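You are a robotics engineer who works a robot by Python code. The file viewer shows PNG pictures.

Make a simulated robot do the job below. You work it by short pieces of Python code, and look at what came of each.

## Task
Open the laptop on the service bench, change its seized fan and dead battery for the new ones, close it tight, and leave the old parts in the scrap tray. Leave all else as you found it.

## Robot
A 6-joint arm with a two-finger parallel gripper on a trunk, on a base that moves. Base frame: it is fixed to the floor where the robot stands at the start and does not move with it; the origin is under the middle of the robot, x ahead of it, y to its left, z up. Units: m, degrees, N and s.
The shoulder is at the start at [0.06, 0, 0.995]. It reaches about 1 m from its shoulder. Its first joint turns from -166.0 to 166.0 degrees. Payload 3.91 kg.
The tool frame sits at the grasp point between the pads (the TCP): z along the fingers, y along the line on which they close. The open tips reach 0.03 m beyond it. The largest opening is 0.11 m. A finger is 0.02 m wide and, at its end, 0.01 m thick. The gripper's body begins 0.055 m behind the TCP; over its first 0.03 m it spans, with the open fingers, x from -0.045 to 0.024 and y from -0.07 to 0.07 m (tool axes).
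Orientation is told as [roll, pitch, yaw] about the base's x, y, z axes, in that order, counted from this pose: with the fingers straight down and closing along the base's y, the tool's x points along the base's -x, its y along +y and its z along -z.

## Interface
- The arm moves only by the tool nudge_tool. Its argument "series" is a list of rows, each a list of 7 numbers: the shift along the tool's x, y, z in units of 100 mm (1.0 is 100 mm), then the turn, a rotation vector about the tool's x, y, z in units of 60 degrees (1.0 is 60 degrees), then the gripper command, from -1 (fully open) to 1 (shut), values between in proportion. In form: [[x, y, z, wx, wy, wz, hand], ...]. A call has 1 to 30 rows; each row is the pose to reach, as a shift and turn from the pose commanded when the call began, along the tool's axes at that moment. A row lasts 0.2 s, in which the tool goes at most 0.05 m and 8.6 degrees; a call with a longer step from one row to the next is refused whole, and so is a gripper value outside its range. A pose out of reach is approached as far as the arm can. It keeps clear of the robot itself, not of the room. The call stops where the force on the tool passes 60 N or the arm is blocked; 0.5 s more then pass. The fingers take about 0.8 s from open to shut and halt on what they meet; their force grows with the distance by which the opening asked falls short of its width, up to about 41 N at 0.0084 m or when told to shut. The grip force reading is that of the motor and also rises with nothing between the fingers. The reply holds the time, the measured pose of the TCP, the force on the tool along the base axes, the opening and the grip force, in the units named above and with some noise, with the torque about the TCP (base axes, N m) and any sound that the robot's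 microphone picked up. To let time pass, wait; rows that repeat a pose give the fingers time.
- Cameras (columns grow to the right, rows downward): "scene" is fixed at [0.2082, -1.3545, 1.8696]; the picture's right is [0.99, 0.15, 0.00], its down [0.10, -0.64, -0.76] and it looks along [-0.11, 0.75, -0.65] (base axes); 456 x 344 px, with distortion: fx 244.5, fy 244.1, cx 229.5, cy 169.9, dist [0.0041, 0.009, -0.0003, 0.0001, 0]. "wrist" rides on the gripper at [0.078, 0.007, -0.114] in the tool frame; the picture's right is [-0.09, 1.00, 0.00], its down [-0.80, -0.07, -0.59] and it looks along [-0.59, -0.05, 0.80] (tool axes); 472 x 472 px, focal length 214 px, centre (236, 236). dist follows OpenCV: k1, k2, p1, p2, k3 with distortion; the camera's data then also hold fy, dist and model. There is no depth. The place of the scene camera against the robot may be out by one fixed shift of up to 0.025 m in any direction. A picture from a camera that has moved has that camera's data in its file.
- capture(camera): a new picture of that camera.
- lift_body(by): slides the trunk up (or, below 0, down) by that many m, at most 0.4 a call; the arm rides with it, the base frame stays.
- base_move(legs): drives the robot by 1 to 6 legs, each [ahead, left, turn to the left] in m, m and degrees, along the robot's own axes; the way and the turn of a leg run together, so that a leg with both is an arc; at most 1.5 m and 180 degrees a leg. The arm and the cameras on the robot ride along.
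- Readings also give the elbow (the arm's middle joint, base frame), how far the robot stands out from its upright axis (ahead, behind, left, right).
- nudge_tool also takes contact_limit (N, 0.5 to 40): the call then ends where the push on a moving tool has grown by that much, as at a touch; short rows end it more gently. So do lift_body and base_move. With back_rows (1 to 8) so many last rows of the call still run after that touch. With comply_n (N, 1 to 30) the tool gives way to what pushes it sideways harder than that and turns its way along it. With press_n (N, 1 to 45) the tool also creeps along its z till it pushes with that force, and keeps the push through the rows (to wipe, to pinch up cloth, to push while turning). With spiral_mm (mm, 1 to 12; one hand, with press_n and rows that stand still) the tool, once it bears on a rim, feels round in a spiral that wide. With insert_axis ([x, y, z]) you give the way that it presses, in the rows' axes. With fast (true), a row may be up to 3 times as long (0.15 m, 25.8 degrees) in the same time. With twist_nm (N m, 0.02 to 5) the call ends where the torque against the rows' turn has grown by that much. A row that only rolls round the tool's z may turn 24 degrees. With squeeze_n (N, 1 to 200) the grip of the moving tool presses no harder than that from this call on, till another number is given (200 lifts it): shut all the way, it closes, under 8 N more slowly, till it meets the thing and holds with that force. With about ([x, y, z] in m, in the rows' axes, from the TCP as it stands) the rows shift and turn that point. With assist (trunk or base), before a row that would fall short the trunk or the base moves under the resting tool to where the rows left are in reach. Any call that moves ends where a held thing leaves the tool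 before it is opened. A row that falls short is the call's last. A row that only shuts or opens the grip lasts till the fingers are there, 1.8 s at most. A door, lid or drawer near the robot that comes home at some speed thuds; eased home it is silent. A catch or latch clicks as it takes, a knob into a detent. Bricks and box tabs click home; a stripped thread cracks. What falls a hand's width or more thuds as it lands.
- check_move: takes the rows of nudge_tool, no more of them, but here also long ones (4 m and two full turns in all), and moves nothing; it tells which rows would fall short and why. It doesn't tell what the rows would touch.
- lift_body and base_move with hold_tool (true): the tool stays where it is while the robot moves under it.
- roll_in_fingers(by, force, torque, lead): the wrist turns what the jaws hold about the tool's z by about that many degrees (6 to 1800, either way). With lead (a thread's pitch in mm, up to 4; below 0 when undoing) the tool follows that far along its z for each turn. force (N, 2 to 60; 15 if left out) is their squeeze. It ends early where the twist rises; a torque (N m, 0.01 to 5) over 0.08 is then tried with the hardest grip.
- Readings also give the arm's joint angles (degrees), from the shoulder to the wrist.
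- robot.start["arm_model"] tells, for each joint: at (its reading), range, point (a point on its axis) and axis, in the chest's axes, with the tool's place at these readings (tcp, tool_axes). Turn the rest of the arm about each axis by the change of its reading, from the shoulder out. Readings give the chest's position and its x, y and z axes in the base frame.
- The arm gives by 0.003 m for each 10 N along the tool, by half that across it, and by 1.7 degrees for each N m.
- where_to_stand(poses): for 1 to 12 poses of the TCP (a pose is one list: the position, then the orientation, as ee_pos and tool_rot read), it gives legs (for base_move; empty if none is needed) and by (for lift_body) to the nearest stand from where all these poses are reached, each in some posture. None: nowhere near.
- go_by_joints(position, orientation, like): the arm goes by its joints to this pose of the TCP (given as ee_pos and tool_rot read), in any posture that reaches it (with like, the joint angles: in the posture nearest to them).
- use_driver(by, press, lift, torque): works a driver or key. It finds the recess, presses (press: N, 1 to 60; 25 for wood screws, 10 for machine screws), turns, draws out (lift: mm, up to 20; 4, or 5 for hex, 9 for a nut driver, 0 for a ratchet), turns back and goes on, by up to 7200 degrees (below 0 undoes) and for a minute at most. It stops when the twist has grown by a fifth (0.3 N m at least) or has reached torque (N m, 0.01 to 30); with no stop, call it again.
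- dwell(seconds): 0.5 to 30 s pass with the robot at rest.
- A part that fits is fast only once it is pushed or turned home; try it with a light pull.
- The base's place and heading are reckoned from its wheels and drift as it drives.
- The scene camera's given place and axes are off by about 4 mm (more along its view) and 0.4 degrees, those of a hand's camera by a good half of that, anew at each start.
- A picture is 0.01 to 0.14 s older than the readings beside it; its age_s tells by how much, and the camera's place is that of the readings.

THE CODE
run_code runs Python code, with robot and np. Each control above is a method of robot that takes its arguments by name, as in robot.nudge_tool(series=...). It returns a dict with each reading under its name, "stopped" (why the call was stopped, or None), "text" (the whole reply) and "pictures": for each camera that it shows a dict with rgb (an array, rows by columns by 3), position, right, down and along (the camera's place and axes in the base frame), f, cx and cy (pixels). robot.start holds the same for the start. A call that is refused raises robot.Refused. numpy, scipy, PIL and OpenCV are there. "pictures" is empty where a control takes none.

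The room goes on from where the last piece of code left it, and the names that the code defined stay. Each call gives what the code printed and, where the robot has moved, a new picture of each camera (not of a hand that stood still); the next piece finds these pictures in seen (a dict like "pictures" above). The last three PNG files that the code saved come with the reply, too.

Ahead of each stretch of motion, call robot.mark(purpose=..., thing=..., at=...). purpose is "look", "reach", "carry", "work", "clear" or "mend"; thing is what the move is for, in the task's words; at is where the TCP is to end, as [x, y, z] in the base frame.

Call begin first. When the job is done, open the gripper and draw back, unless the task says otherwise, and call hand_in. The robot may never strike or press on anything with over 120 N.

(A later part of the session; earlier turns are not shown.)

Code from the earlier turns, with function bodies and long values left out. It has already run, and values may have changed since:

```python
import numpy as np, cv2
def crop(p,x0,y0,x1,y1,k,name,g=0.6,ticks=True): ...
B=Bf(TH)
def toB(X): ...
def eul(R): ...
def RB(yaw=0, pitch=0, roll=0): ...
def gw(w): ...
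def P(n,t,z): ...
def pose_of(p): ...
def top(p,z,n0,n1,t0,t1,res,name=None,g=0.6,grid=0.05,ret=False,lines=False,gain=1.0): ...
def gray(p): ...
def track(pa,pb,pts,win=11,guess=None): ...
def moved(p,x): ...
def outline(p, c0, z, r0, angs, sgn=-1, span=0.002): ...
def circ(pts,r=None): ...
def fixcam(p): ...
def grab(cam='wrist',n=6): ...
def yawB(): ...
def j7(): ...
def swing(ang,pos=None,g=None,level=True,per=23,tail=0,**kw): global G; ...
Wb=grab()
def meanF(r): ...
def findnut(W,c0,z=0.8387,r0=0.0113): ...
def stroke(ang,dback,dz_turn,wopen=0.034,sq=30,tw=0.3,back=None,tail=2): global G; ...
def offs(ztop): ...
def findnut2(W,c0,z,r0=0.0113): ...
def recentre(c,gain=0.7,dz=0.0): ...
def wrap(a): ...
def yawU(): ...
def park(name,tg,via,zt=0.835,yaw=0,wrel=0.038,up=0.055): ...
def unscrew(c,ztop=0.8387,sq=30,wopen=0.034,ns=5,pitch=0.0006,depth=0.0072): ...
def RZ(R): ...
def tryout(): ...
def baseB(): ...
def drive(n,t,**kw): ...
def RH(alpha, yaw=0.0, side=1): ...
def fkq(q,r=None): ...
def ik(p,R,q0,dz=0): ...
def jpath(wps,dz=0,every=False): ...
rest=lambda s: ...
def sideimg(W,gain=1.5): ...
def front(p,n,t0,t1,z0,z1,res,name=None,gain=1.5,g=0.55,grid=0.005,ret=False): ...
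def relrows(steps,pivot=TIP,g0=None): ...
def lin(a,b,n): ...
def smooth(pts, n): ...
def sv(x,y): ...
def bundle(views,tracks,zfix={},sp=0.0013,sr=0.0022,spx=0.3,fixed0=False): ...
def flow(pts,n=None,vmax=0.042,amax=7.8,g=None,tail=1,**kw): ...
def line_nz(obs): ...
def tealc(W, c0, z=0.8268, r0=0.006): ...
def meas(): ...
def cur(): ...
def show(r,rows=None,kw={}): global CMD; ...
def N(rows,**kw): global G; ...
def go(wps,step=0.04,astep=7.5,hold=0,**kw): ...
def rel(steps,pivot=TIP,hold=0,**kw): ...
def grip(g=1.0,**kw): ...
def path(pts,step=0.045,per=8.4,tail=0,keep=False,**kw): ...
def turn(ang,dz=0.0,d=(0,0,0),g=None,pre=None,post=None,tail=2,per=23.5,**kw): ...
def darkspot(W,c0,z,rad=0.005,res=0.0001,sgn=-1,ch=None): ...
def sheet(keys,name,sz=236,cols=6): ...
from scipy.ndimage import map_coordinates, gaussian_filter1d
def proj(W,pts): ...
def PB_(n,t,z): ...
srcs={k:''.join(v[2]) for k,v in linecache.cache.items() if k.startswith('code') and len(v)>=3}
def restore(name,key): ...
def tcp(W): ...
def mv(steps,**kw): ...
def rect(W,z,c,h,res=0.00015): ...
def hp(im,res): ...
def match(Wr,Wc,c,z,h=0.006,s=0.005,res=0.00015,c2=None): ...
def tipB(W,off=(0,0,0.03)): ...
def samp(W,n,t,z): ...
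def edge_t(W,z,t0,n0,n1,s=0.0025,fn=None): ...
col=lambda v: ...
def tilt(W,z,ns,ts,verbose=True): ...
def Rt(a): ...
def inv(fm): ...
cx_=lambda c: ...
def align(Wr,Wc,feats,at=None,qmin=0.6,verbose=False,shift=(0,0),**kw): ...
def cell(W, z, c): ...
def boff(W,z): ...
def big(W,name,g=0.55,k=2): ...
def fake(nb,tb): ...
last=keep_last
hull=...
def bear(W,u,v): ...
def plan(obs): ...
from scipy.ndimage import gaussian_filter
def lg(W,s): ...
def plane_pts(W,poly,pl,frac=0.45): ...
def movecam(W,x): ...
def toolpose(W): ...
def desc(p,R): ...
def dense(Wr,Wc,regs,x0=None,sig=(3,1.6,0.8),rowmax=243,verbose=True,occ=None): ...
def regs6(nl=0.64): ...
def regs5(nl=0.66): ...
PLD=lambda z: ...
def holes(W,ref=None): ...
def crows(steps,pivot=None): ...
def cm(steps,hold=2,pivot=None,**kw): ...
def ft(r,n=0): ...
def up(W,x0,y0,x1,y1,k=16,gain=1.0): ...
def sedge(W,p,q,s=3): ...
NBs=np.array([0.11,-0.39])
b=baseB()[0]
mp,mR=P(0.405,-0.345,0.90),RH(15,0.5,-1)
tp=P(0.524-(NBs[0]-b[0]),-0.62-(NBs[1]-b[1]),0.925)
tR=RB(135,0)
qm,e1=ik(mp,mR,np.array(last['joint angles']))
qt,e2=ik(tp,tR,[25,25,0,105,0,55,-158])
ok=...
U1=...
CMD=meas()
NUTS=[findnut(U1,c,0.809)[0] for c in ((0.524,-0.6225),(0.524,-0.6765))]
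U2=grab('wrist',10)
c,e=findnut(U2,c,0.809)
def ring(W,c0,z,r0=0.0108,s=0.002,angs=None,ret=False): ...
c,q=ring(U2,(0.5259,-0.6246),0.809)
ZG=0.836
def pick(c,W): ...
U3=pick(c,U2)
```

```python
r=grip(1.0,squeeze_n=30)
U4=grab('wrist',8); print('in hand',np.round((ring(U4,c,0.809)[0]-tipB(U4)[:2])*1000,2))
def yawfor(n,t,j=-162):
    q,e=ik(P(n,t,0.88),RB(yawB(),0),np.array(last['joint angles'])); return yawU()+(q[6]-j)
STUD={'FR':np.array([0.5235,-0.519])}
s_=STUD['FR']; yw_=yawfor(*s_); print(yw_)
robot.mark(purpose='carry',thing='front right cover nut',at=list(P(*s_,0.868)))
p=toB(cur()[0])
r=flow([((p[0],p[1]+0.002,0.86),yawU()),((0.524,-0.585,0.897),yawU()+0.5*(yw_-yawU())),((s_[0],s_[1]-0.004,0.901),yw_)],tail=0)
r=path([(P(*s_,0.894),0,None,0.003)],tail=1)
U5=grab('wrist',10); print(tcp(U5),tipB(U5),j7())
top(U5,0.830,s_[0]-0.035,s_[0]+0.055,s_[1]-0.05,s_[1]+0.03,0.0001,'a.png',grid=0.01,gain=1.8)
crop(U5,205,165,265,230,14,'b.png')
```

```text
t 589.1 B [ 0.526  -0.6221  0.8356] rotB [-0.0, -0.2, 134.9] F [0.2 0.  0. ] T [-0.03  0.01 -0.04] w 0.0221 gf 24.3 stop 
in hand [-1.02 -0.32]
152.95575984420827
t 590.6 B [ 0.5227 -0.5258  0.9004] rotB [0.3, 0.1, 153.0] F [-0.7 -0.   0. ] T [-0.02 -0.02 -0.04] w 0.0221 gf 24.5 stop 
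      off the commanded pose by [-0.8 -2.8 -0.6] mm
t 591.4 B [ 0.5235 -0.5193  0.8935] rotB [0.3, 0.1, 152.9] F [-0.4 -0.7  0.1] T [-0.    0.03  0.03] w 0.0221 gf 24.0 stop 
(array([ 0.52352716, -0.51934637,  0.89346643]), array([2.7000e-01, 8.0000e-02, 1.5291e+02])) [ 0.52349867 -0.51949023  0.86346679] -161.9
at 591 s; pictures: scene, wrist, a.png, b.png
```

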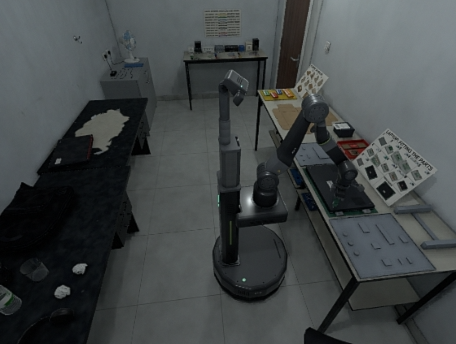

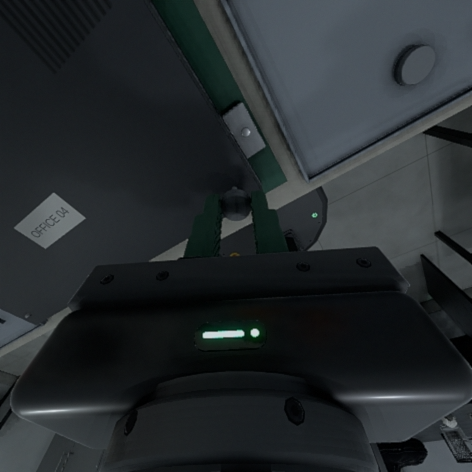

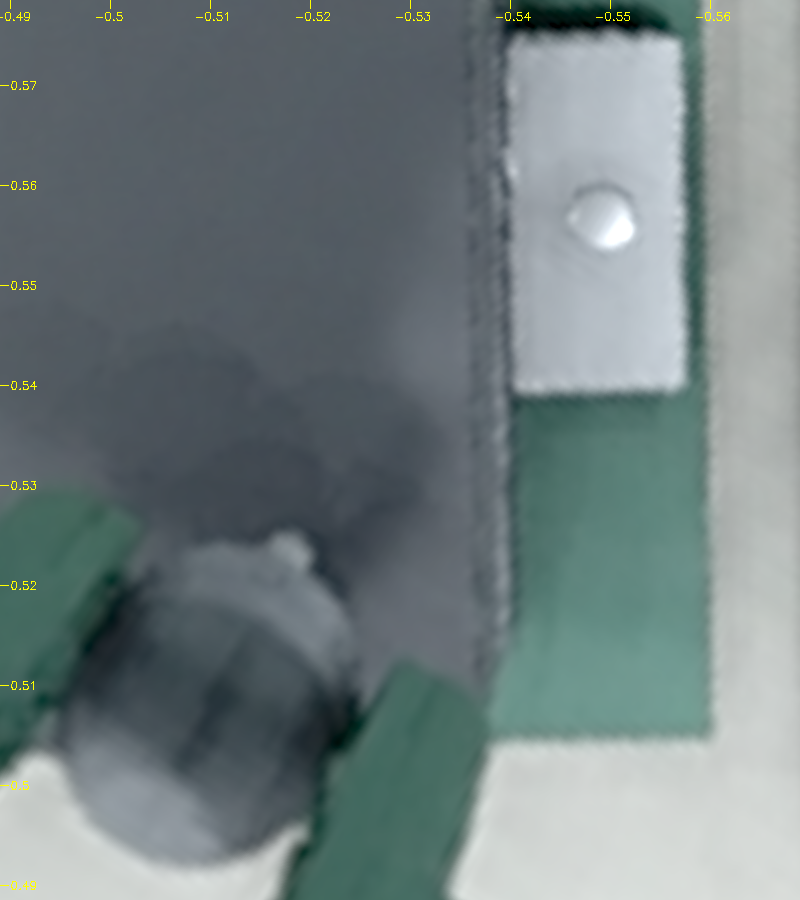

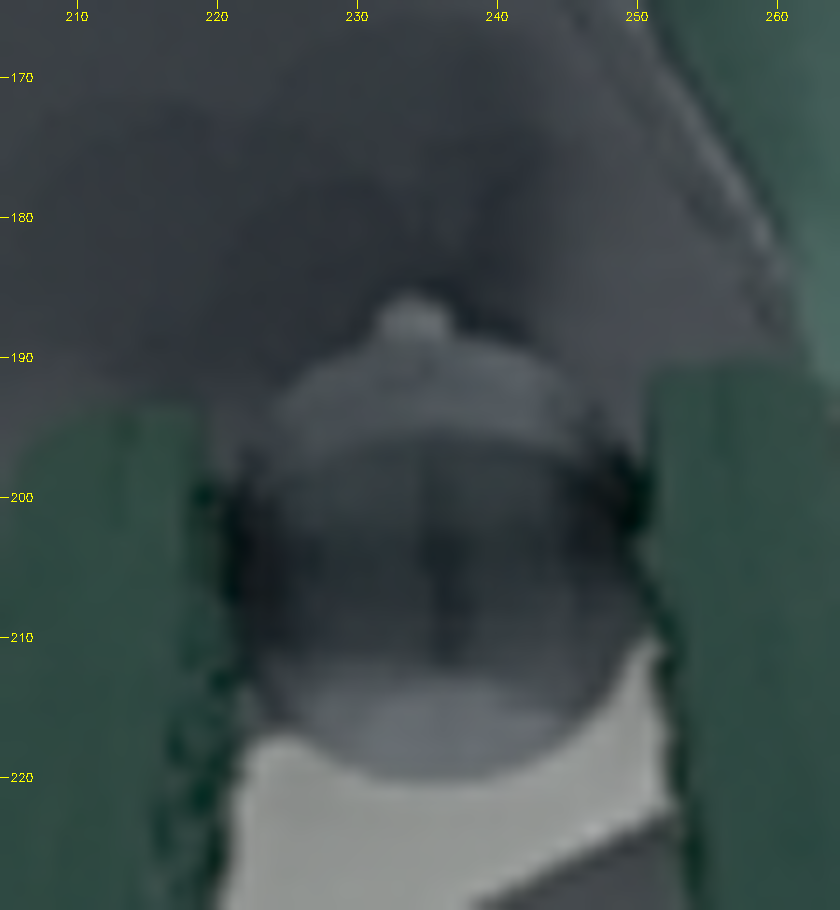

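```python
def ring(W,c0,z,r0=0.0108,s=0.002,angs=None,signed=True):
    yaw=tcp(W)[1][2]; a=np.radians(yaw+180+(np.arange(-180,180,6) if angs is None else angs))
    g=gaussian_filter(np.log(np.asarray(W['rgb'],float).mean(-1)+8),0.3)
    def val(c,r):
        uv=proj(W,PB_(c[...,0,None]+r*np.cos(a),c[...,1,None]+r*np.sin(a),z))-.5
        return map_coordinates(g,[uv[...,1],uv[...,0]],order=3,mode='nearest')
    k=np.arange(-s,s+1e-9,0.0001); C_=np.stack(np.meshgrid(c0[0]+k,c0[1]+k,indexing='ij'),-1)
    dlt=val(C_,r0-0.0004)-val(C_,r0+0.0004); near=(np.cos(a-np.radians(yaw+180))>0.2)&signed
    sc=np.where(near,np.tanh(dlt/0.08),np.tanh(abs(dlt)/0.12)).mean(-1)
    i,j=np.unravel_index(gaussian_filter(sc,1).argmax(),sc.shape); return C_[i,j],round(float(sc[i,j]),2)
AN=np.r_[-55:56:5,125:236:5]
def inhand(W,dz=0.0268):
    z=tcp(W)[0][2]-dz; ax=tipB(W,(0,0,dz))[:2]; c,q=ring(W,ax,z,angs=AN,signed=False)
    R=B.T@toolpose(W)[1]; o=R[:2,:2].T@(c-ax); return o,q
for nm in ('U4','U5','Wb','Wf','Wj','Wl'):
    W_=globals()[nm]; o,q=inhand(W_); print(nm,np.round(o*1000,2),q,tcp(W_))
top(Wb,0.815,0.49,0.60,-0.58,-0.48,0.00015,'a.png',grid=0.01,gain=1.8)
top(U5,0.815,0.49,0.60,-0.58,-0.48,0.00015,'b.png',grid=0.01,gain=1.8)
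crop(Wb,205,165,265,230,12,'c.png')
```

```text
U4 [-0.57  0.  ] 0.92 (array([ 0.52596072, -0.6220642 ,  0.83563631]), array([-5.0000e-02, -1.7000e-01,  1.3489e+02]))
U5 [-1.07  0.55] 0.91 (array([ 0.52352716, -0.51934637,  0.89346643]), array([2.7000e-01, 8.0000e-02, 1.5291e+02]))
Wb [-1.75  0.02] 0.87 (array([ 0.5174615 , -0.51858898,  0.86635388]), array([  0.18,  -0.2 , 148.54]))
Wf [ 0.58 -0.18] 0.91 (array([ 0.73581154, -0.5168899 ,  0.86743854]), array([4.0000e-02, 5.6000e-01, 1.5366e+02]))
Wj [-0.41  0.05] 0.84 (array([ 0.73581525, -0.17573898,  0.89605078]), array([  -0.33,   -0.37, -173.34]))
Wl [-1.37 -0.34] 0.9 (array([ 0.51685829, -0.17685544,  0.89562229]), array([   0.26,    0.18, -157.98]))
at 591 s; pictures: a.png, b.png, c.png
```

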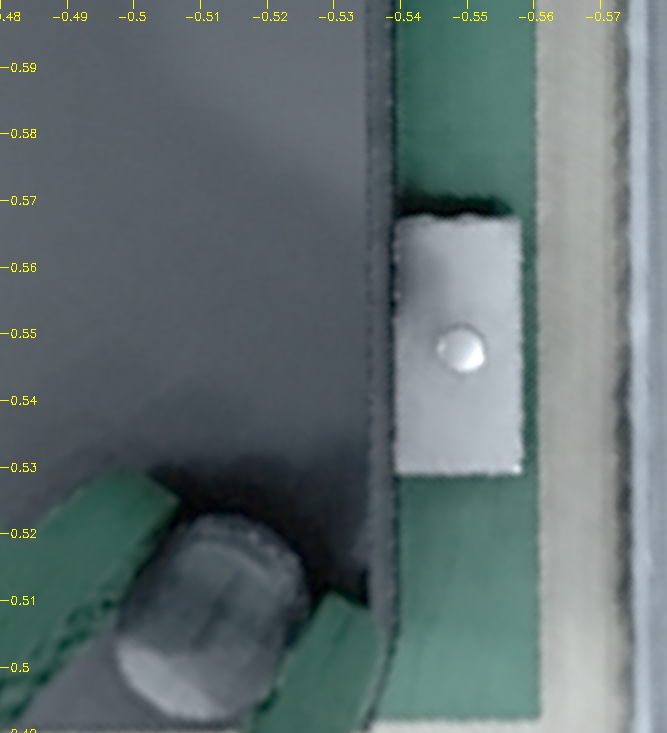

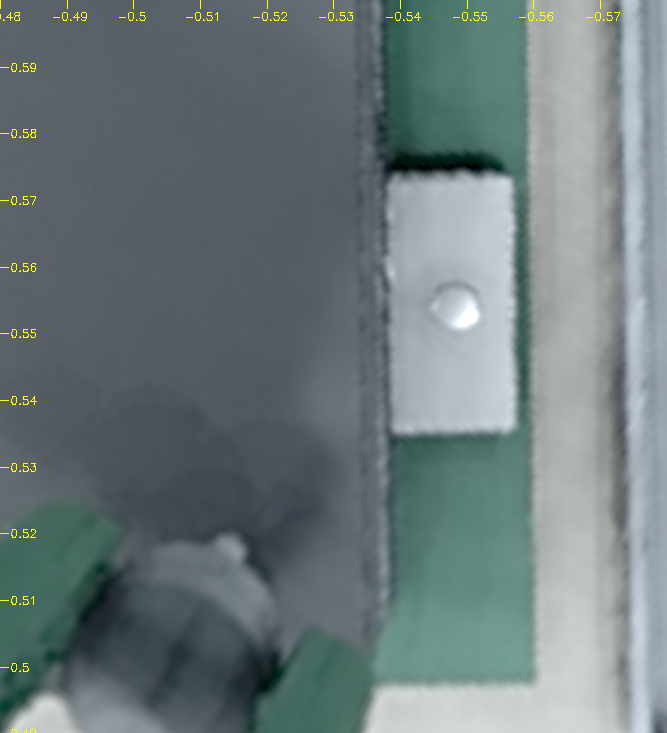

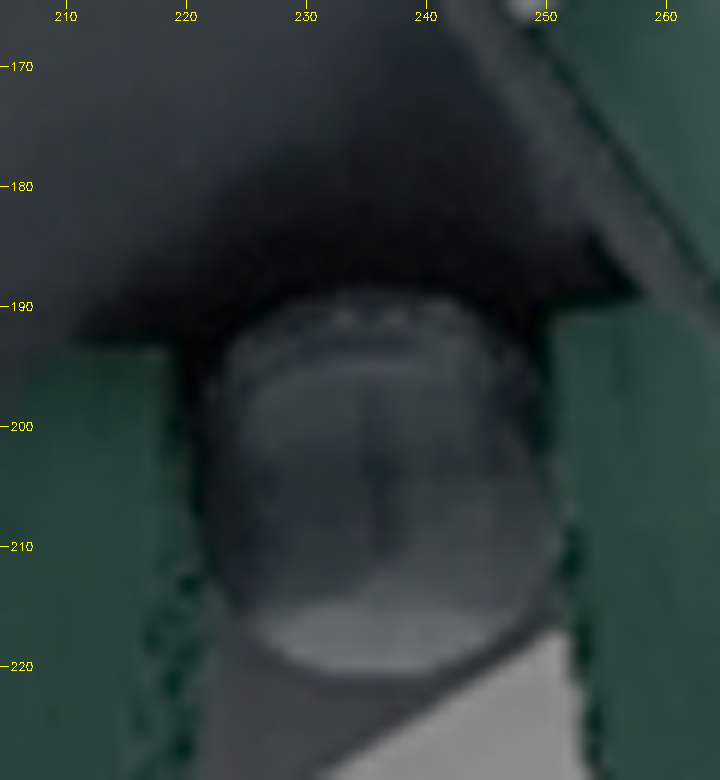

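```python
fFR=[(0.5535,-0.5483,0.817,0.005),(0.5355,-0.5565,0.815,0.005),(0.5735,-0.5563,0.815,0.005),(0.498,-0.559,0.80,0.005),(0.655,-0.50,0.83,0.012),(0.5735,-0.540,0.815,0.004)]
tgt=np.array([0.5237,-0.5179])
r=mv([(0.0002,0.0012,-0.008,0,None,0.005),(0.0002,0.0012,-0.018,0,None,0.003)],tail=1)
U6=grab('wrist',8); d,_,_=align(U5,U6,fFR,at=tgt,verbose=True)
k_=0.7 if np.hypot(*d)>0.0005 else 0
r=mv([(d[0]*k_,d[1]*k_,-0.001,0,None,0.001),(d[0]*k_,d[1]*k_,-0.011,0,None,0.0012)],contact_limit=3); print(r['stopped'])
U7=grab('wrist',8); d,_,_=align(U5,U7,fFR,at=tgt)
crop(U7,205,165,265,230,12,'c.png')
```

```text
t 592.9 B [ 0.5235 -0.5175  0.8759] rotB [0.3, -0.0, 152.9] F [-0.4  0.1  0.3] T [ 0.01 -0.04 -0.01] w 0.0221 gf 24.4 stop 
   (0.5535, -0.5483, 0.817, 0.005) [0.24 0.82] 0.94
   (0.5355, -0.5565, 0.815, 0.005) [0.05 0.9 ] 0.97
   (0.5735, -0.5563, 0.815, 0.005) [-0.1   0.71] 0.96
   (0.498, -0.559, 0.8, 0.005) [1.26 0.72] 0.98
   (0.655, -0.5, 0.83, 0.012) [-2.26  5.1 ] 0.93
   (0.5735, -0.54, 0.815, 0.004) [ 0.02 -3.95] 0.85
3 pts, rot 1.89 rms 0.55 mm; move by n -0.39 t 0.58 mm, yaw 1.91; true z 0.8772
t 595.5 B [ 0.5228 -0.5179  0.8685] rotB [-0.2, -0.4, 153.0] F [-2.3 -3.3 -1.2] T [-0.02  0.05  0.02] w 0.022 gf 24.0 stop stopped in row 10: the force on the tool changed by as much 
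stopped in row 10: the force on the tool changed by as much as was asked; the commanded pose now lies on the row's line, as far along as the tool got
3 pts, rot 2.41 rms 0.51 mm; move by n -1.08 t -0.34 mm, yaw 2.32; true z 0.8710
at 596 s; pictures: scene, wrist, c.png
```

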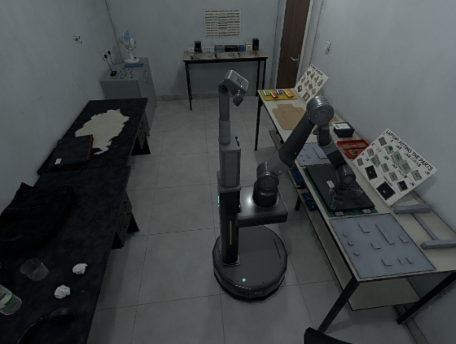

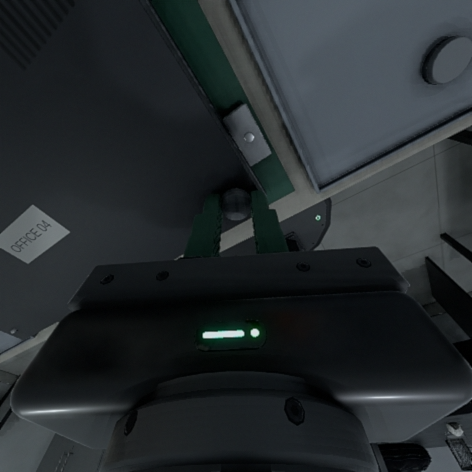

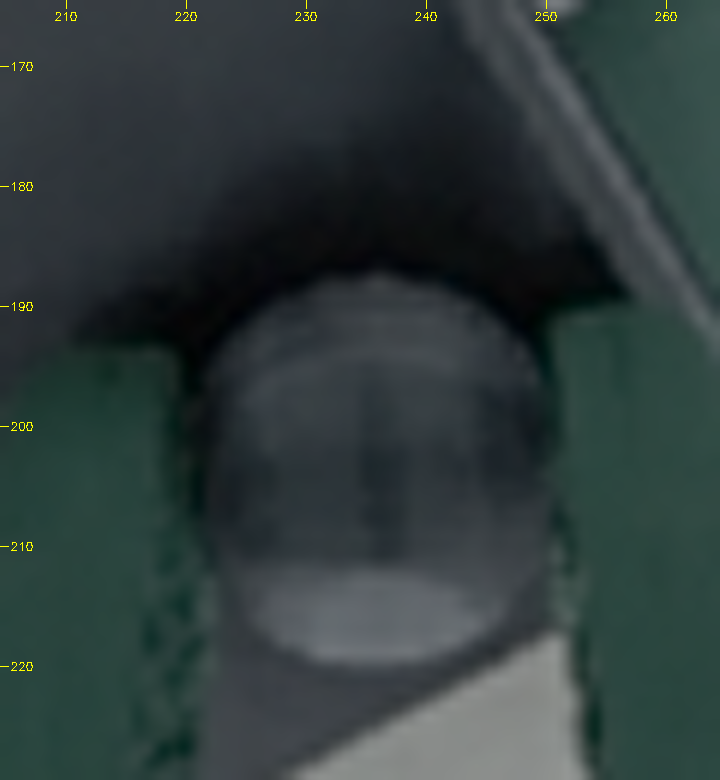

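```python
robot.mark(purpose='work',thing='front right cover nut',at=list(P(0.5225,-0.5183,0.8655)))
r=mv([(-0.00035,-0.0005,-0.0009,0,None,0.001)],tail=2)
r=turn(-322,dz=-0.0006,tail=3,twist_nm=0.25); print(r['stopped'],j7())
U8=grab('wrist',8); crop(U8,185,150,285,250,8,'c.png')
```

```text
t 596.4 B [ 0.5233 -0.5178  0.8677] rotB [0.0, 0.3, 152.9] F [-2.7 -2.6  1.7] T [ 0.06 -0.05  0.01] w 0.022 gf 24.4 stop 
t 599.9 B [ 0.5228 -0.5184  0.8663] rotB [0.4, 0.2, -169.5] F [-1.1 -2.6 -0.7] T [0.09 0.05 0.05] w 0.022 gf 24.1 stop 
None 160.7
at 600 s; pictures: scene, wrist, c.png
```

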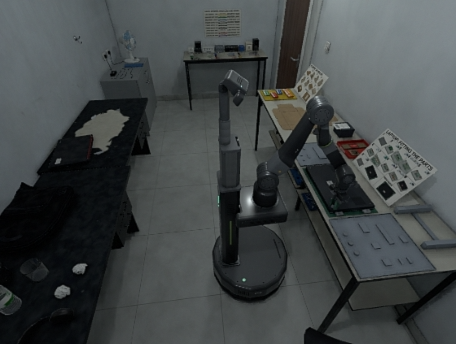

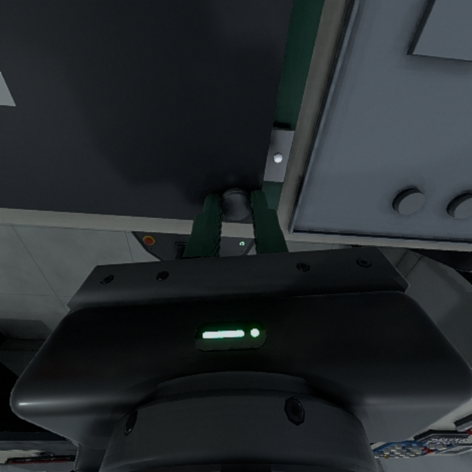

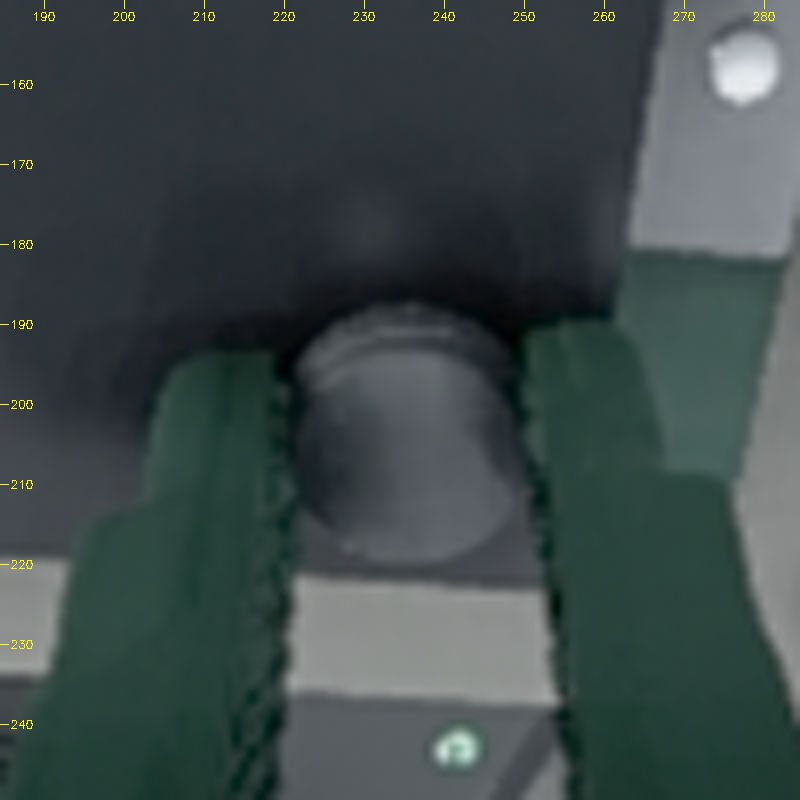

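```python
def sstroke(dzb=0.0003,tw=0.2,ang=322):
    F_=meanF(last); back=min(j7()+162,ang)
    r=turn(back,dz=dzb,d=(*np.clip(F_[:2]*0.00012,-0.0008,0.0008),0),g=gw(0.032),pre=gw(0.032),post=1.0,squeeze_n=30)
    if r['stopped']: return r
    return turn(-back,dz=-0.00055*back/322,g=1.0,tail=2,twist_nm=tw)
for k in range(4):
    r=sstroke(); print('   stroke',k+2,'j7',j7(),r['stopped'])
    if r['stopped']: break
U9=grab('wrist',8); crop(U9,185,150,285,250,8,'c.png')
```

```text
t 605.5 B [ 0.5237 -0.5187  0.8656] rotB [0.1, 0.2, 152.7] F [ 0.8 -3.1  0.1] T [-0.04 -0.03  0.  ] w 0.0224 gf 24.5 stop 
      off the commanded pose by [ 1.4 -0.  -1.7] mm
t 608.8 B [ 0.5227 -0.5181  0.8661] rotB [0.3, 0.5, -169.4] F [2.3 1.9 0.1] T [-0.   -0.11  0.02] w 0.0223 gf 24.0 stop 
   stroke 2 j7 160.3 None
t 614.5 B [ 0.5243 -0.5178  0.8666] rotB [0.0, 0.2, 152.8] F [1.6 1.3 0.9] T [-0.   -0.04  0.03] w 0.0224 gf 23.8 stop 
      off the commanded pose by [ 1.8  0.7 -0.4] mm
t 617.8 B [ 0.5236 -0.5177  0.8658] rotB [0.4, 0.2, -169.2] F [ 0.6 -2.6 -0.3] T [-0.02  0.01 -0.02] w 0.0228 gf 24.1 stop 
      off the commanded pose by [ 1.1  0.8 -0.7] mm
   stroke 3 j7 160.4 None
t 623.2 B [ 0.5249 -0.5191  0.8667] rotB [0.2, 0.2, 152.8] F [-3.3 -2.4  2.2] T [ 0.1  -0.02 -0.01] w 0.0229 gf 23.7 stop 
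      off the commanded pose by [ 2.2 -0.2 -0.1] mm
t 626.5 B [ 0.5236 -0.518   0.8662] rotB [0.3, 0.2, -169.4] F [1.  1.8 0.2] T [-0.08 -0.06  0.02] w 0.0229 gf 23.8 stop 
   stroke 4 j7 160.4 None
t 631.9 B [ 0.5227 -0.5177  0.8651] rotB [0.1, 0.2, 152.8] F [-2.8 -2.8 -0.5] T [-0.19  0.07  0.03] w 0.0229 gf 24.1 stop 
      off the commanded pose by [-0.1  0.9 -1.5] mm
t 634.4 B [ 0.525  -0.5164  0.8655] rotB [-0.3, -0.3, -51.7] F [1.1 0.2 0.4] T [-0.01 -0.02 -0.22] w 0.0219 gf 21.1 stop stopped in row 10: the torque grew by the amount asked; the 
   stroke 5 j7 43.2 stopped in row 10: the torque grew by the amount asked; the commanded pose is now the measured one
at 634 s; pictures: scene, wrist, c.png
```

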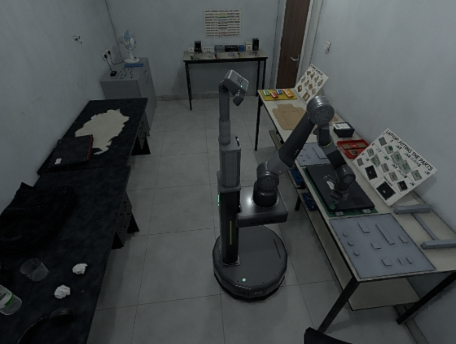

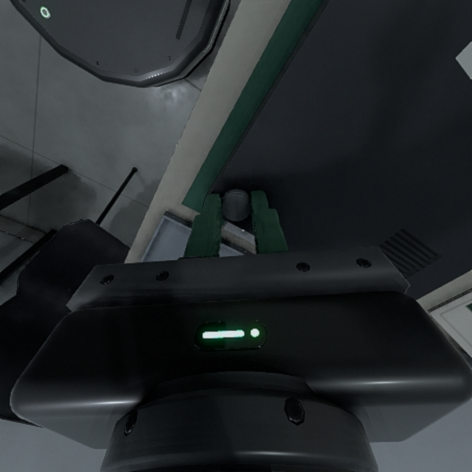

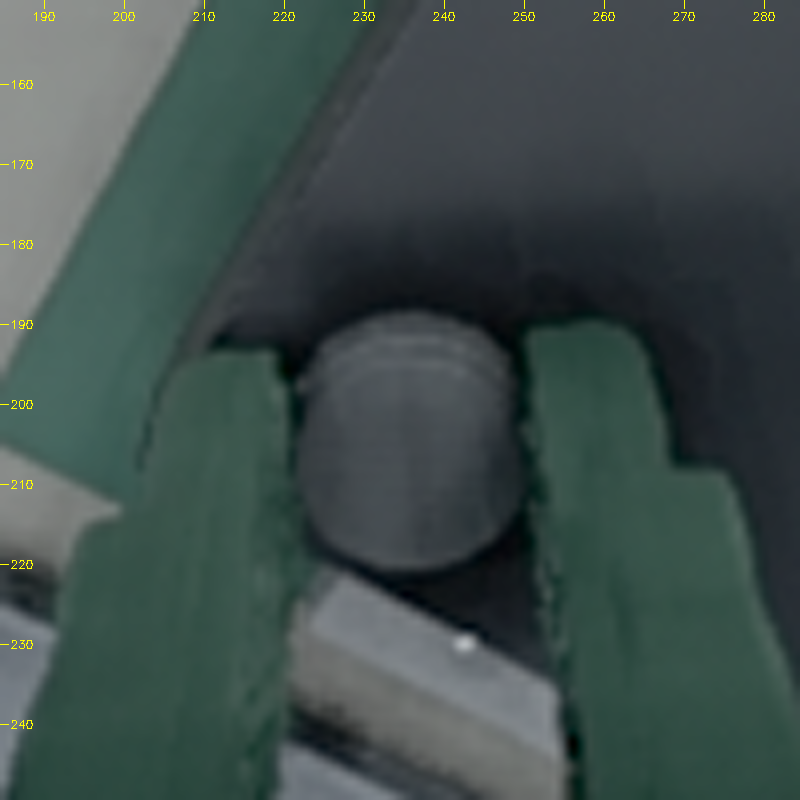

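```python
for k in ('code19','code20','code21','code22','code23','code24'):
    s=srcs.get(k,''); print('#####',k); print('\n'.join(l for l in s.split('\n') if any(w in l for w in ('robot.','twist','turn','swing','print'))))
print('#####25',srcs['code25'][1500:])
print([np.round(toB(robot.capture(camera='wrist').get('ft_torque',[0,0,0])),2) for _ in range(5)])
print(robot.capture(camera='wrist').keys())
```

```text
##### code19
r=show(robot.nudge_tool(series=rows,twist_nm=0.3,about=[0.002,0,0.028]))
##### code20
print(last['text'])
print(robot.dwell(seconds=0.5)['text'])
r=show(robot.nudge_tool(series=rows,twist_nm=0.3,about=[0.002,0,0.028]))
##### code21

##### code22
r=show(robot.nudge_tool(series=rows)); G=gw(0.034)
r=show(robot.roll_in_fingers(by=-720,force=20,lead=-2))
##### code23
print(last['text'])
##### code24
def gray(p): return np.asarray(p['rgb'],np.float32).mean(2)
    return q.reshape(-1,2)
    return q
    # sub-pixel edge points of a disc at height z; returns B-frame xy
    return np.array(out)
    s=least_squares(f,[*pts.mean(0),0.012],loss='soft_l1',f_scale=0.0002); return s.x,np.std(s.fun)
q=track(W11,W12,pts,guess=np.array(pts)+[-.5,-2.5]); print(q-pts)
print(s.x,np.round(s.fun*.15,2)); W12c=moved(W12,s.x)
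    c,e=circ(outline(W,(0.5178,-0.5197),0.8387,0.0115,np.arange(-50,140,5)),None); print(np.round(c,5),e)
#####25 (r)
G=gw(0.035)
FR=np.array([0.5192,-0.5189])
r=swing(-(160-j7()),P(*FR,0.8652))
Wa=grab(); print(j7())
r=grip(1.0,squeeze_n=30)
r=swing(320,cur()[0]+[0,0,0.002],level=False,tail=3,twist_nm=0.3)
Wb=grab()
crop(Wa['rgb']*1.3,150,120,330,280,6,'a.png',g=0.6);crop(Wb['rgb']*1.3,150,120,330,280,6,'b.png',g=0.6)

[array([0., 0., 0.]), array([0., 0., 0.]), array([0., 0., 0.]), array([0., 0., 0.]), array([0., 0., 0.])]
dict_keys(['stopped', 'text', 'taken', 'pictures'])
at 634 s; pictures: none, as the robot has not moved
```

```python
def tz(r): return toB(r['ft_torque'])[2]
j0=j7()
r=turn(-24,per=2.0,tail=0,twist_nm=0.1); print(r['stopped'],'turned',j7()-j0)
r=show(robot.dwell(seconds=0.5)); print(r['text'])
```

```text
t 635.2 B [ 0.5244 -0.5178  0.8672] rotB [-0.4, -0.2, -52.3] F [0.7 0.6 1.9] T [-0.06 -0.02 -0.23] w 0.0218 gf 24.5 stop stopped in row 2: the torque grew by the amount asked; the c
stopped in row 2: the torque grew by the amount asked; the commanded pose is now the measured one turned 0.5999999999999943
t 635.8 B [ 0.5243 -0.5178  0.8672] rotB [-0.3, -0.2, -52.2] F [1.4 0.8 1.7] T [-0.03  0.12 -0.11] w 0.0218 gf 24.9 stop 
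time_s: 635.8
ee_pos: [0.6447, -0.3558, 0.8656]
tool_rot: [-0.3, -0.1, -36.5]
contact_force: [0.6, 1.3, 2.2]
mean force: [1.1, 1.09, 1.72]
ft_torque: [-0.06, 0.11, -0.11]
grip_width: 0.0218
gripper_force: 24.9
joint angles: [11.6, 32.6, 0.0, 109.0, -0.5, 38.3, 43.6]
elbow: [0.4564, -0.3125, 1.3841]
trunk travel left (down, up): [-0.41, 0.13]
robot x, y, heading: [0.2068, -0.3544, 18.2]
stands out: [0.481, 0.28, 0.28, 0.28]
chest position: [0.2091, -0.3526, 0.9951]
chest axes: [[0.9492, 0.3145, -0.0009], [-0.3145, 0.9492, 0.0003], [0.0009, 0.0, 1.0]]
at 636 s; pictures: scene, wrist
```

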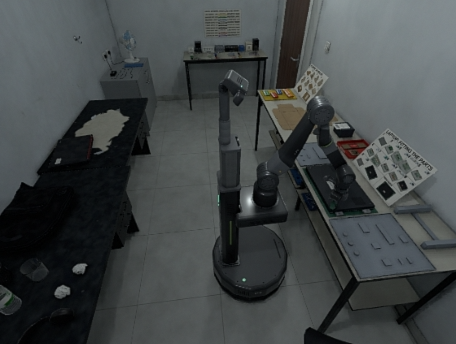

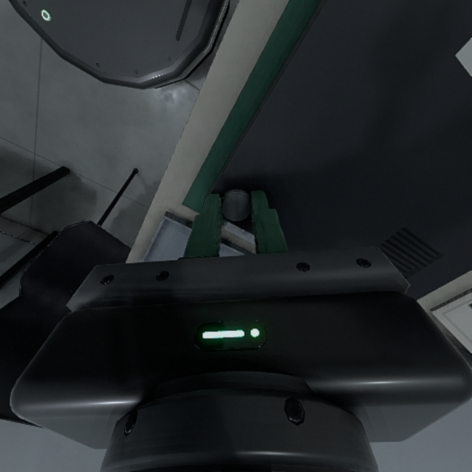

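```python
for k in ('code18','code19','code20','code21','code22'): print('#####',k); print(srcs.get(k,''))
for nm in ('W6','W7','W8','W9','W10','W11','W12'): print(nm,np.round(eul(B.T@pose_of(globals()[nm])[1]),1))
```

```text
##### code18

print(Z(W6,203.4,123.4,0.7996),Z(W6,222,168.5,0.8301),Z(W6,235.3,206.3,0.8387))
print(Z(W5,207.2,123.5,0.7996),Z(W5,225,163.3,0.8301))
p,R=cur()
robot.mark(purpose='work',thing='front right foot of the laptop cover',at=list(p+[0,0,0.012]))
r=go([(p+[0,0,0.012],R)],step=0.002,contact_limit=14)
W7=grab('wrist',4); crop(W7['rgb']*1.3,150,120,330,280,6,'a.png',g=0.6)

##### code19

rows=[[0,0,0,0,0,-a/60,1.0] for a in (4,8,12,16,20,25,30,35,40)]
r=show(robot.nudge_tool(series=rows,twist_nm=0.3,about=[0.002,0,0.028]))
W8=grab('wrist',4); crop(W8['rgb']*1.3,150,120,330,280,6,'a.png',g=0.6)

##### code20

print(last['text'])
print(robot.dwell(seconds=0.5)['text'])
rows=[[-0.006*min(1,a/30),0,0,0,0,-a/60,1.0] for a in (10,20,32,44,56,68,80)]
rows+=[rows[-1]]*3
r=show(robot.nudge_tool(series=rows,twist_nm=0.3,about=[0.002,0,0.028]))
W9=grab('wrist',4); crop(W9['rgb']*1.3,150,120,330,280,6,'a.png',g=0.6)

##### code21

p,R=cur()
r=go([(p+[0,0,0.012],R)],step=0.002,contact_limit=8)
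W10=grab('wrist',4); crop(W10['rgb']*1.3,150,120,330,280,6,'a.png',g=0.6)

##### code22

p,R=cur()
f=p+R@np.array([0.002,0,0])
Rn=RB(45,0)
rows=[[0,0,0,0,0,0,gw(0.034)]]
for a in np.linspace(0,105,6)[1:]:
    rows.append([0.02*min(1,a/42),0,0,0,0,a/60,gw(0.034)])
r=show(robot.nudge_tool(series=rows)); G=gw(0.034)
W11=grab('wrist',4); crop(W11['rgb']*1.3,150,120,330,280,6,'a.png',g=0.6)
r=show(robot.roll_in_fingers(by=-720,force=20,lead=-2))
W12=grab('wrist',4); crop(W12['rgb']*1.3,150,120,330,280,6,'b.png',g=0.6)

W6 [ 0.   0.1 30.2]
W7 [ 0.2  0.1 30.2]
W8 [ 0.1 -0.4 70.2]
W9 [ -0.3  -0.  150.3]
W10 [ -0.4  -0.  150.1]
W11 [-0.1 -0.1 44.8]
W12 [ 1.1 -0.8 45. ]
at 636 s; pictures: none, as the robot has not moved
```

```python
def letgo(name):
    global CMD
    CMD=meas(); robot.mark(purpose='clear',thing=name,at=list(cur()[0]+[0,0,0.025]))
    g=gw(0.036); return mv([(0,0,0.0003,0,g,0.01),(0,0,0.0006,0,g,0.01),(0,0,0.001,0,g,0.01),(0,0,0.024,0,g,0.012)])
def fetch(name,c,yaw,via):
    robot.mark(purpose='reach',thing=name,at=list(P(*c,ZG))); y0=yawU()
    r=flow([(v,y0+(yaw-y0)*f) for v,f in via]+[((c[0],c[1]+0.004,0.885),yaw),((c[0],c[1],0.862),yaw)],tail=0)
    r=path([(P(c[0],c[1],0.850),0,None,0.004)],tail=1)
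    W=grab('wrist',8); c1,q=ring(W,c,0.809,s=0.004); print('   nut',c1,q)
    top(W,0.809,c1[0]-0.025,c1[0]+0.025,c1[1]-0.025,c1[1]+0.025,0.0001,'b.png',grid=0.01,gain=1.6)
    return W,c1,q
def bring(name,s_,via):
    yw_=yawfor(*s_); y0=yawU(); p=toB(cur()[0])
    robot.mark(purpose='carry',thing=name,at=list(P(*s_,0.868)))
    r=flow([((p[0],p[1]+0.002,0.862),y0+np.sign(yw_-y0)*3)]+[(v,y0+(yw_-y0)*f) for v,f in via]+[((s_[0],s_[1]-0.003,0.906),yw_)],tail=0)
    r=path([(P(*s_,0.899),0,None,0.0025)],tail=1)
    W=grab('wrist',10); print(tcp(W),tipB(W),j7(),'in hand',inhand(W))
    top(W,0.830,s_[0]-0.02,s_[0]+0.02,s_[1]-0.02,s_[1]+0.02,0.00005,'a.png',grid=0.005,gain=2.2)
    return W
letgo('front right cover nut')
V0=grab('wrist',8); top(V0,0.8387,0.49,0.56,-0.555,-0.485,0.0001,'c.png',grid=0.01,gain=2.0)
print('FR nut',ring(V0,(0.5235,-0.518),0.8387,s=0.003,signed=False),findnut(V0,(0.5235,-0.518)))
V1,c,q=fetch('back left cover nut',np.array([0.5255,-0.7335]),20,[((0.524,-0.60,0.90),0.4)])
if q>0.7:
    V2=pick(c,V1); r=grip(1.0,squeeze_n=30)
    if 0.021<r['grip_width']<0.024:
        STUD['BL']=np.array([0.7385,-0.174])
        V3=bring('back left cover nut',STUD['BL'],[((0.55,-0.66,0.905),0.2),((0.70,-0.28,0.915),0.85)])
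```

```text
t 637.2 B [ 0.5258 -0.5152  0.8889] rotB [-0.3, -0.2, -52.2] F [ 0.1 -0.   1.3] T [-0.02  0.01 -0.01] w 0.0362 gf 0.1 stop 
      off the commanded pose by [ 1.5  2.6 -2.3] mm
FR nut (array([ 0.5262, -0.5192]), 0.92) (array([ 0.52609793, -0.51918304]), np.float64(0.00021295041496139803))
t 639.8 B [ 0.5261 -0.7323  0.8574] rotB [-0.1, -0.1, 20.1] F [ 0.1 -0.2  1.2] T [ 0.01 -0.01  0.01] w 0.0362 gf 0.1 stop 
      off the commanded pose by [ 0.6  1.2 -4.6] mm
t 641.0 B [ 0.5266 -0.7326  0.8485] rotB [-0.2, -0.1, 20.0] F [0.3 0.3 0.7] T [-0.   -0.01 -0.01] w 0.0362 gf 0.1 stop 
   nut [ 0.5275 -0.7323] 0.71
t 642.6 B [ 0.5247 -0.7324  0.8374] rotB [-0.1, -0.1, 20.1] F [ 0.3 -0.4  0.1] T [-0.03 -0.01 -0.03] w 0.0362 gf 0.1 stop 
   nut off the axis [2.1  0.27] 0.86 z 0.8374
t 644.8 B [ 0.526  -0.7328  0.8367] rotB [0.1, 0.1, 20.1] F [0.  0.1 0.2] T [0.01 0.04 0.02] w 0.0228 gf 24.1 stop 
t 650.5 B [ 0.7384 -0.1784  0.9051] rotB [-0.1, 0.1, -170.7] F [-0.6 -0.8  0.7] T [-0.01 -0.01  0.  ] w 0.0227 gf 24.3 stop 
      off the commanded pose by [-0.1 -1.4 -0.9] mm
t 651.7 B [ 0.7382 -0.1745  0.8981] rotB [0.1, 0.2, -170.8] F [0.  0.1 1.3] T [-0.01 -0.05 -0.03] w 0.0227 gf 23.4 stop 
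(array([ 0.73818591, -0.17449669,  0.89805483]), array([ 1.0000e-01,  1.7000e-01, -1.7077e+02])) [ 0.73828322 -0.17453248  0.86805501] -162.3 in hand (array([-0.00087232, -0.00024299]), 0.85)
at 652 s; pictures: scene, wrist, c.png, b.png, a.png
```

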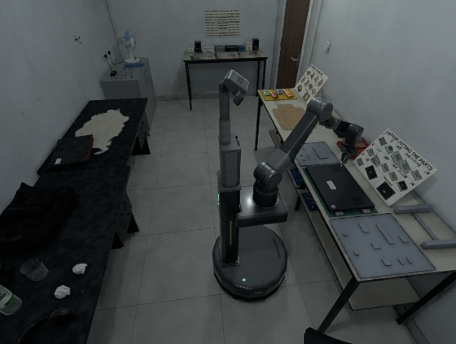

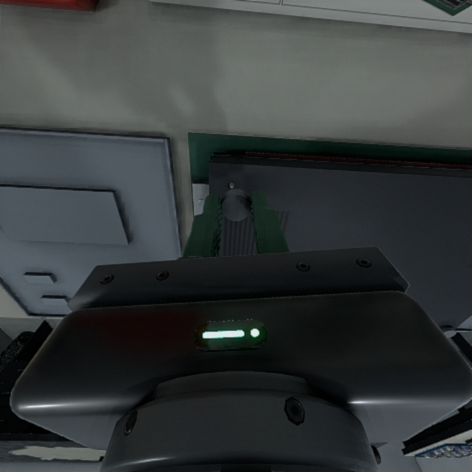

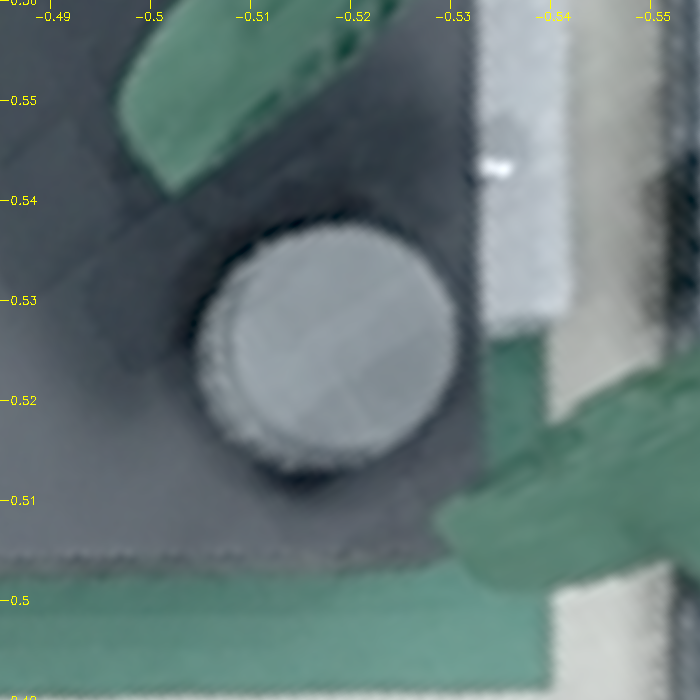

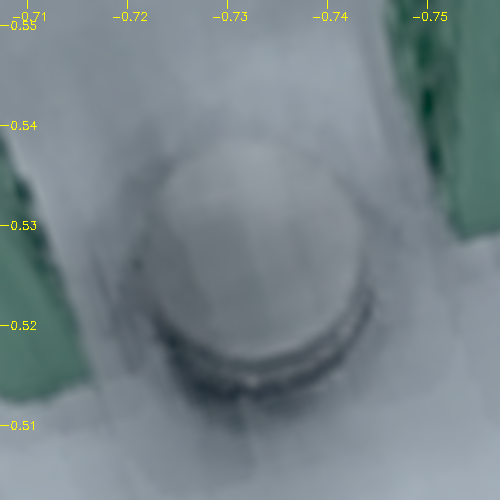

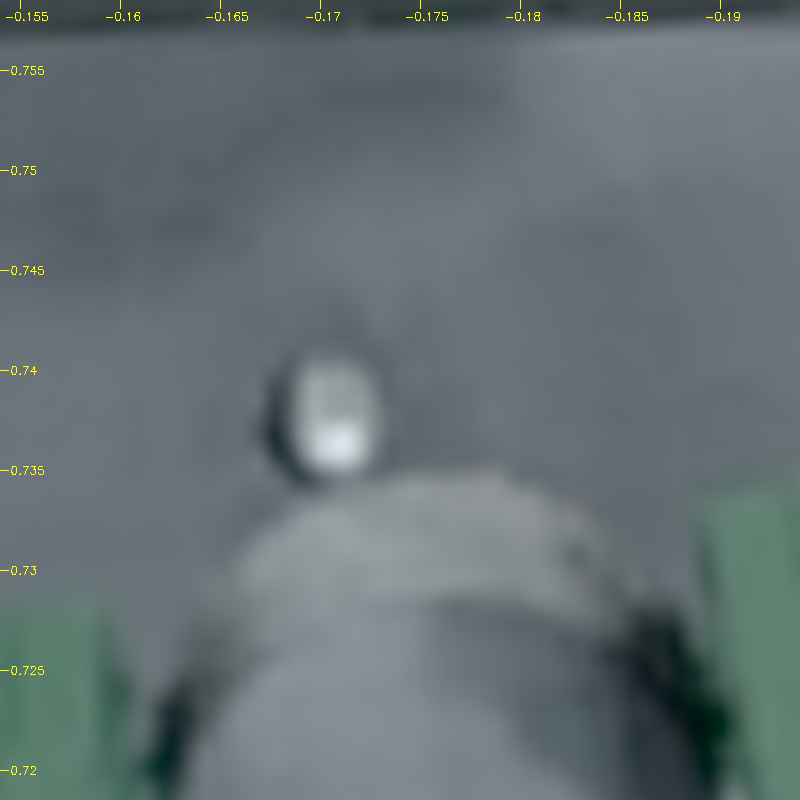

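```python
def seton(d,W):
    dz=0.8755-tcp(W)[0][2]
    r=mv([(d[0],d[1],-0.008,0,None,0.004),(d[0],d[1],dz,0,None,0.003)],tail=1)
    r=mv([(0,0,-0.012,0,None,0.0012)],contact_limit=3); print(r['stopped'])
    return r
r=seton(np.array([0.0013,0.0039]),V3)
V4=grab('wrist',8); crop(V4,185,150,285,250,8,'c.png')
```

```text
t 653.6 B [ 0.7385 -0.1709  0.8747] rotB [0.1, 0.1, -170.8] F [ 0.2  0.1 -0.1] T [-0.04  0.03  0.01] w 0.0227 gf 23.9 stop 
t 655.7 B [ 0.7379 -0.1709  0.8679] rotB [0.1, 0.1, -170.8] F [-1.1 -2.1  1.2] T [-0.09  0.05  0.  ] w 0.0227 gf 24.0 stop stopped in row 8: the force on the tool changed by as much a
stopped in row 8: the force on the tool changed by as much as was asked; the commanded pose now lies on the row's line, as far along as the tool got
at 656 s; pictures: scene, wrist, c.png
```

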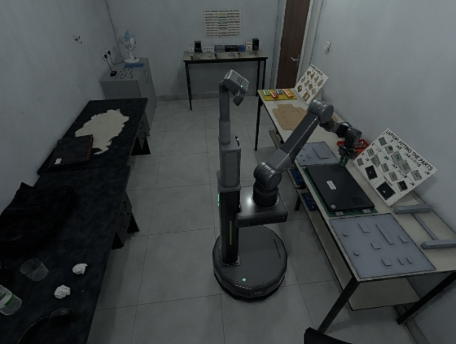

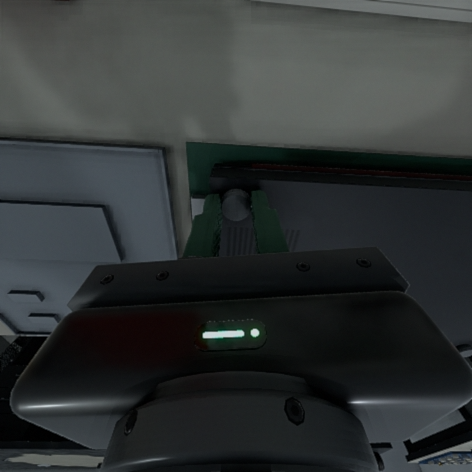

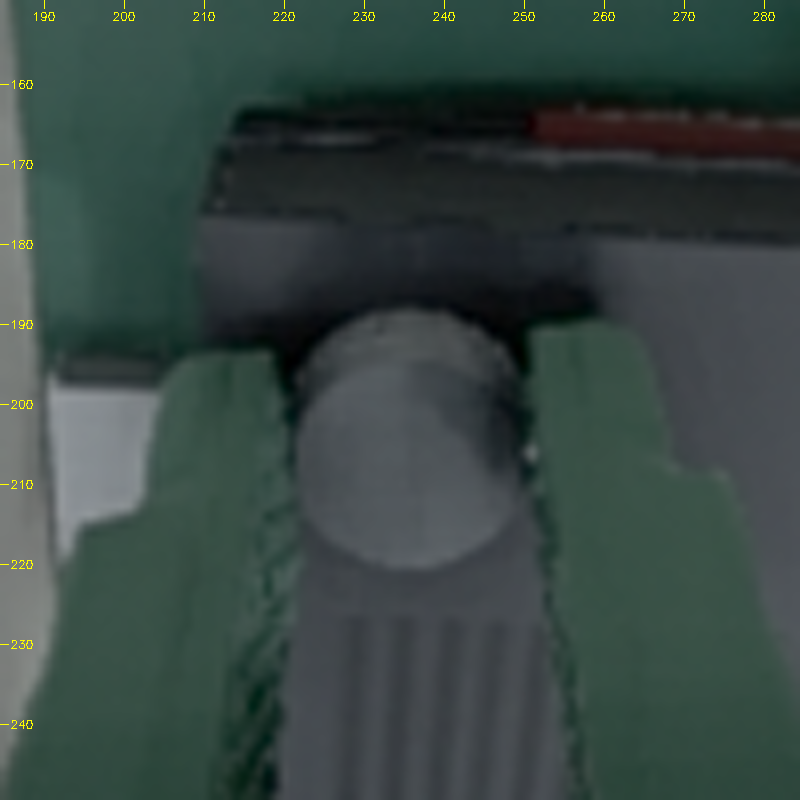

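```python
def sstroke(dzb=0.0003,tw=0.25,ang=322,per=23.5):
    F_=meanF(last); back=min(j7()+162,ang)
    r=turn(back,dz=dzb,d=(*np.clip(F_[:2]*0.0001,-0.0008,0.0008),0),g=gw(0.032),pre=gw(0.032),post=1.0,squeeze_n=30)
    if r['stopped']: return r
    return turn(-back,dz=-0.00055*back/322,g=1.0,tail=2,twist_nm=tw,per=per)
def screw(name):
    robot.mark(purpose='work',thing=name,at=list(cur()[0]-[0,0,0.0025]))
    F_=meanF(last)
    r=mv([(F_[0]*0.00015,F_[1]*0.00015,-max(0,2.0-F_[2])*0.0003-0.0002,0,None,0.002)],tail=1)
    a=min(322,161-j7()); j0=j7(); r=turn(-a,dz=-0.0006,tail=2,twist_nm=0.25); tot=j7()-j0; k=1
    while not r['stopped'] and k<6:
        r=sstroke(per=23.5 if k<4 else 17); k+=1; tot+=j7()+162
    print('strokes',k,'turns %.2f'%(tot/360),r['stopped'],'Tz',tz(r)); return r,tot
def snug():
    t0=abs(tz(last)); j0=j7()
    r=turn(-min(24,168-j7()),per=2.0,tail=0,twist_nm=max(0.08,0.32-t0)); print('snug: from %.2f, turned %.1f'%(t0,j7()-j0),r['stopped']); return r
r,tot=screw('back left cover nut')
if r['stopped'] and tot>1250: r=snug()
V5=grab('wrist',8); crop(V5,185,150,285,250,8,'c.png')
```

```text
t 656.2 B [ 0.738  -0.1709  0.8679] rotB [0.1, 0.1, -170.8] F [-1.8 -3.4  2.6] T [-0.07  0.06 -0.03] w 0.0227 gf 23.8 stop 
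t 659.5 B [ 0.7391 -0.1717  0.8663] rotB [-0.2, 0.3, -132.9] F [ 0.7  0.6 -0.3] T [-0.02 -0.07  0.03] w 0.0227 gf 23.7 stop 
t 664.5 B [ 0.7388 -0.1712  0.8674] rotB [-0.3, -0.2, -171.0] F [ 0.3  0.  -0.1] T [ 0.   -0.03 -0.02] w 0.0229 gf 22.3 stop 
t 667.8 B [ 0.7389 -0.172   0.8677] rotB [-0.3, -0.4, -132.6] F [-0.1 -2.6  1.7] T [-0.    0.03  0.03] w 0.0229 gf 22.5 stop 
t 672.8 B [ 0.7384 -0.1713  0.8677] rotB [-0.1, -0.1, -171.0] F [ 0.1 -2.6 -0.1] T [ 0.07  0.   -0.01] w 0.0229 gf 23.3 stop 
t 676.1 B [ 0.7387 -0.1724  0.8656] rotB [-0.0, 0.0, -132.5] F [1.1 0.3 0.3] T [0.12 0.06 0.  ] w 0.0229 gf 22.4 stop 
t 681.2 B [ 0.7388 -0.1712  0.8674] rotB [0.0, -0.1, -171.1] F [ 0.4 -2.2  0.6] T [-0.18 -0.01 -0.01] w 0.0227 gf 23.2 stop 
t 684.5 B [ 0.7393 -0.171   0.8658] rotB [-0.5, -0.2, -132.6] F [-2.2 -0.6 -0.1] T [-0.03  0.03 -0.03] w 0.0227 gf 23.5 stop 
t 689.4 B [ 0.739  -0.1703  0.8654] rotB [-0.1, -0.0, -171.4] F [ 1.1  0.9 -0.5] T [-0.15 -0.02  0.03] w 0.0224 gf 22.9 stop 
t 692.1 B [ 0.7403 -0.1692  0.8647] rotB [-0.0, 0.2, 13.8] F [ 2.2 -0.1 -0.2] T [ 0.04 -0.08  0.  ] w 0.0225 gf 22.8 stop stopped in row 12: the torque grew by the amount asked; the 
strokes 5 turns 4.06 stopped in row 12: the torque grew by the amount asked; the commanded pose is now the measured one Tz 0.0
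t 696.1 B [ 0.7408 -0.1719  0.8659] rotB [-0.1, 0.2, -10.0] F [ 0.2 -2.3 -0.1] T [-0.09 -0.    0.16] w 0.0228 gf 24.4 stop 
      off the commanded pose by [ 0.5 -2.7  1.2] mm
snug: from 0.00, turned 23.7 None
at 696 s; pictures: scene, wrist, c.png
```

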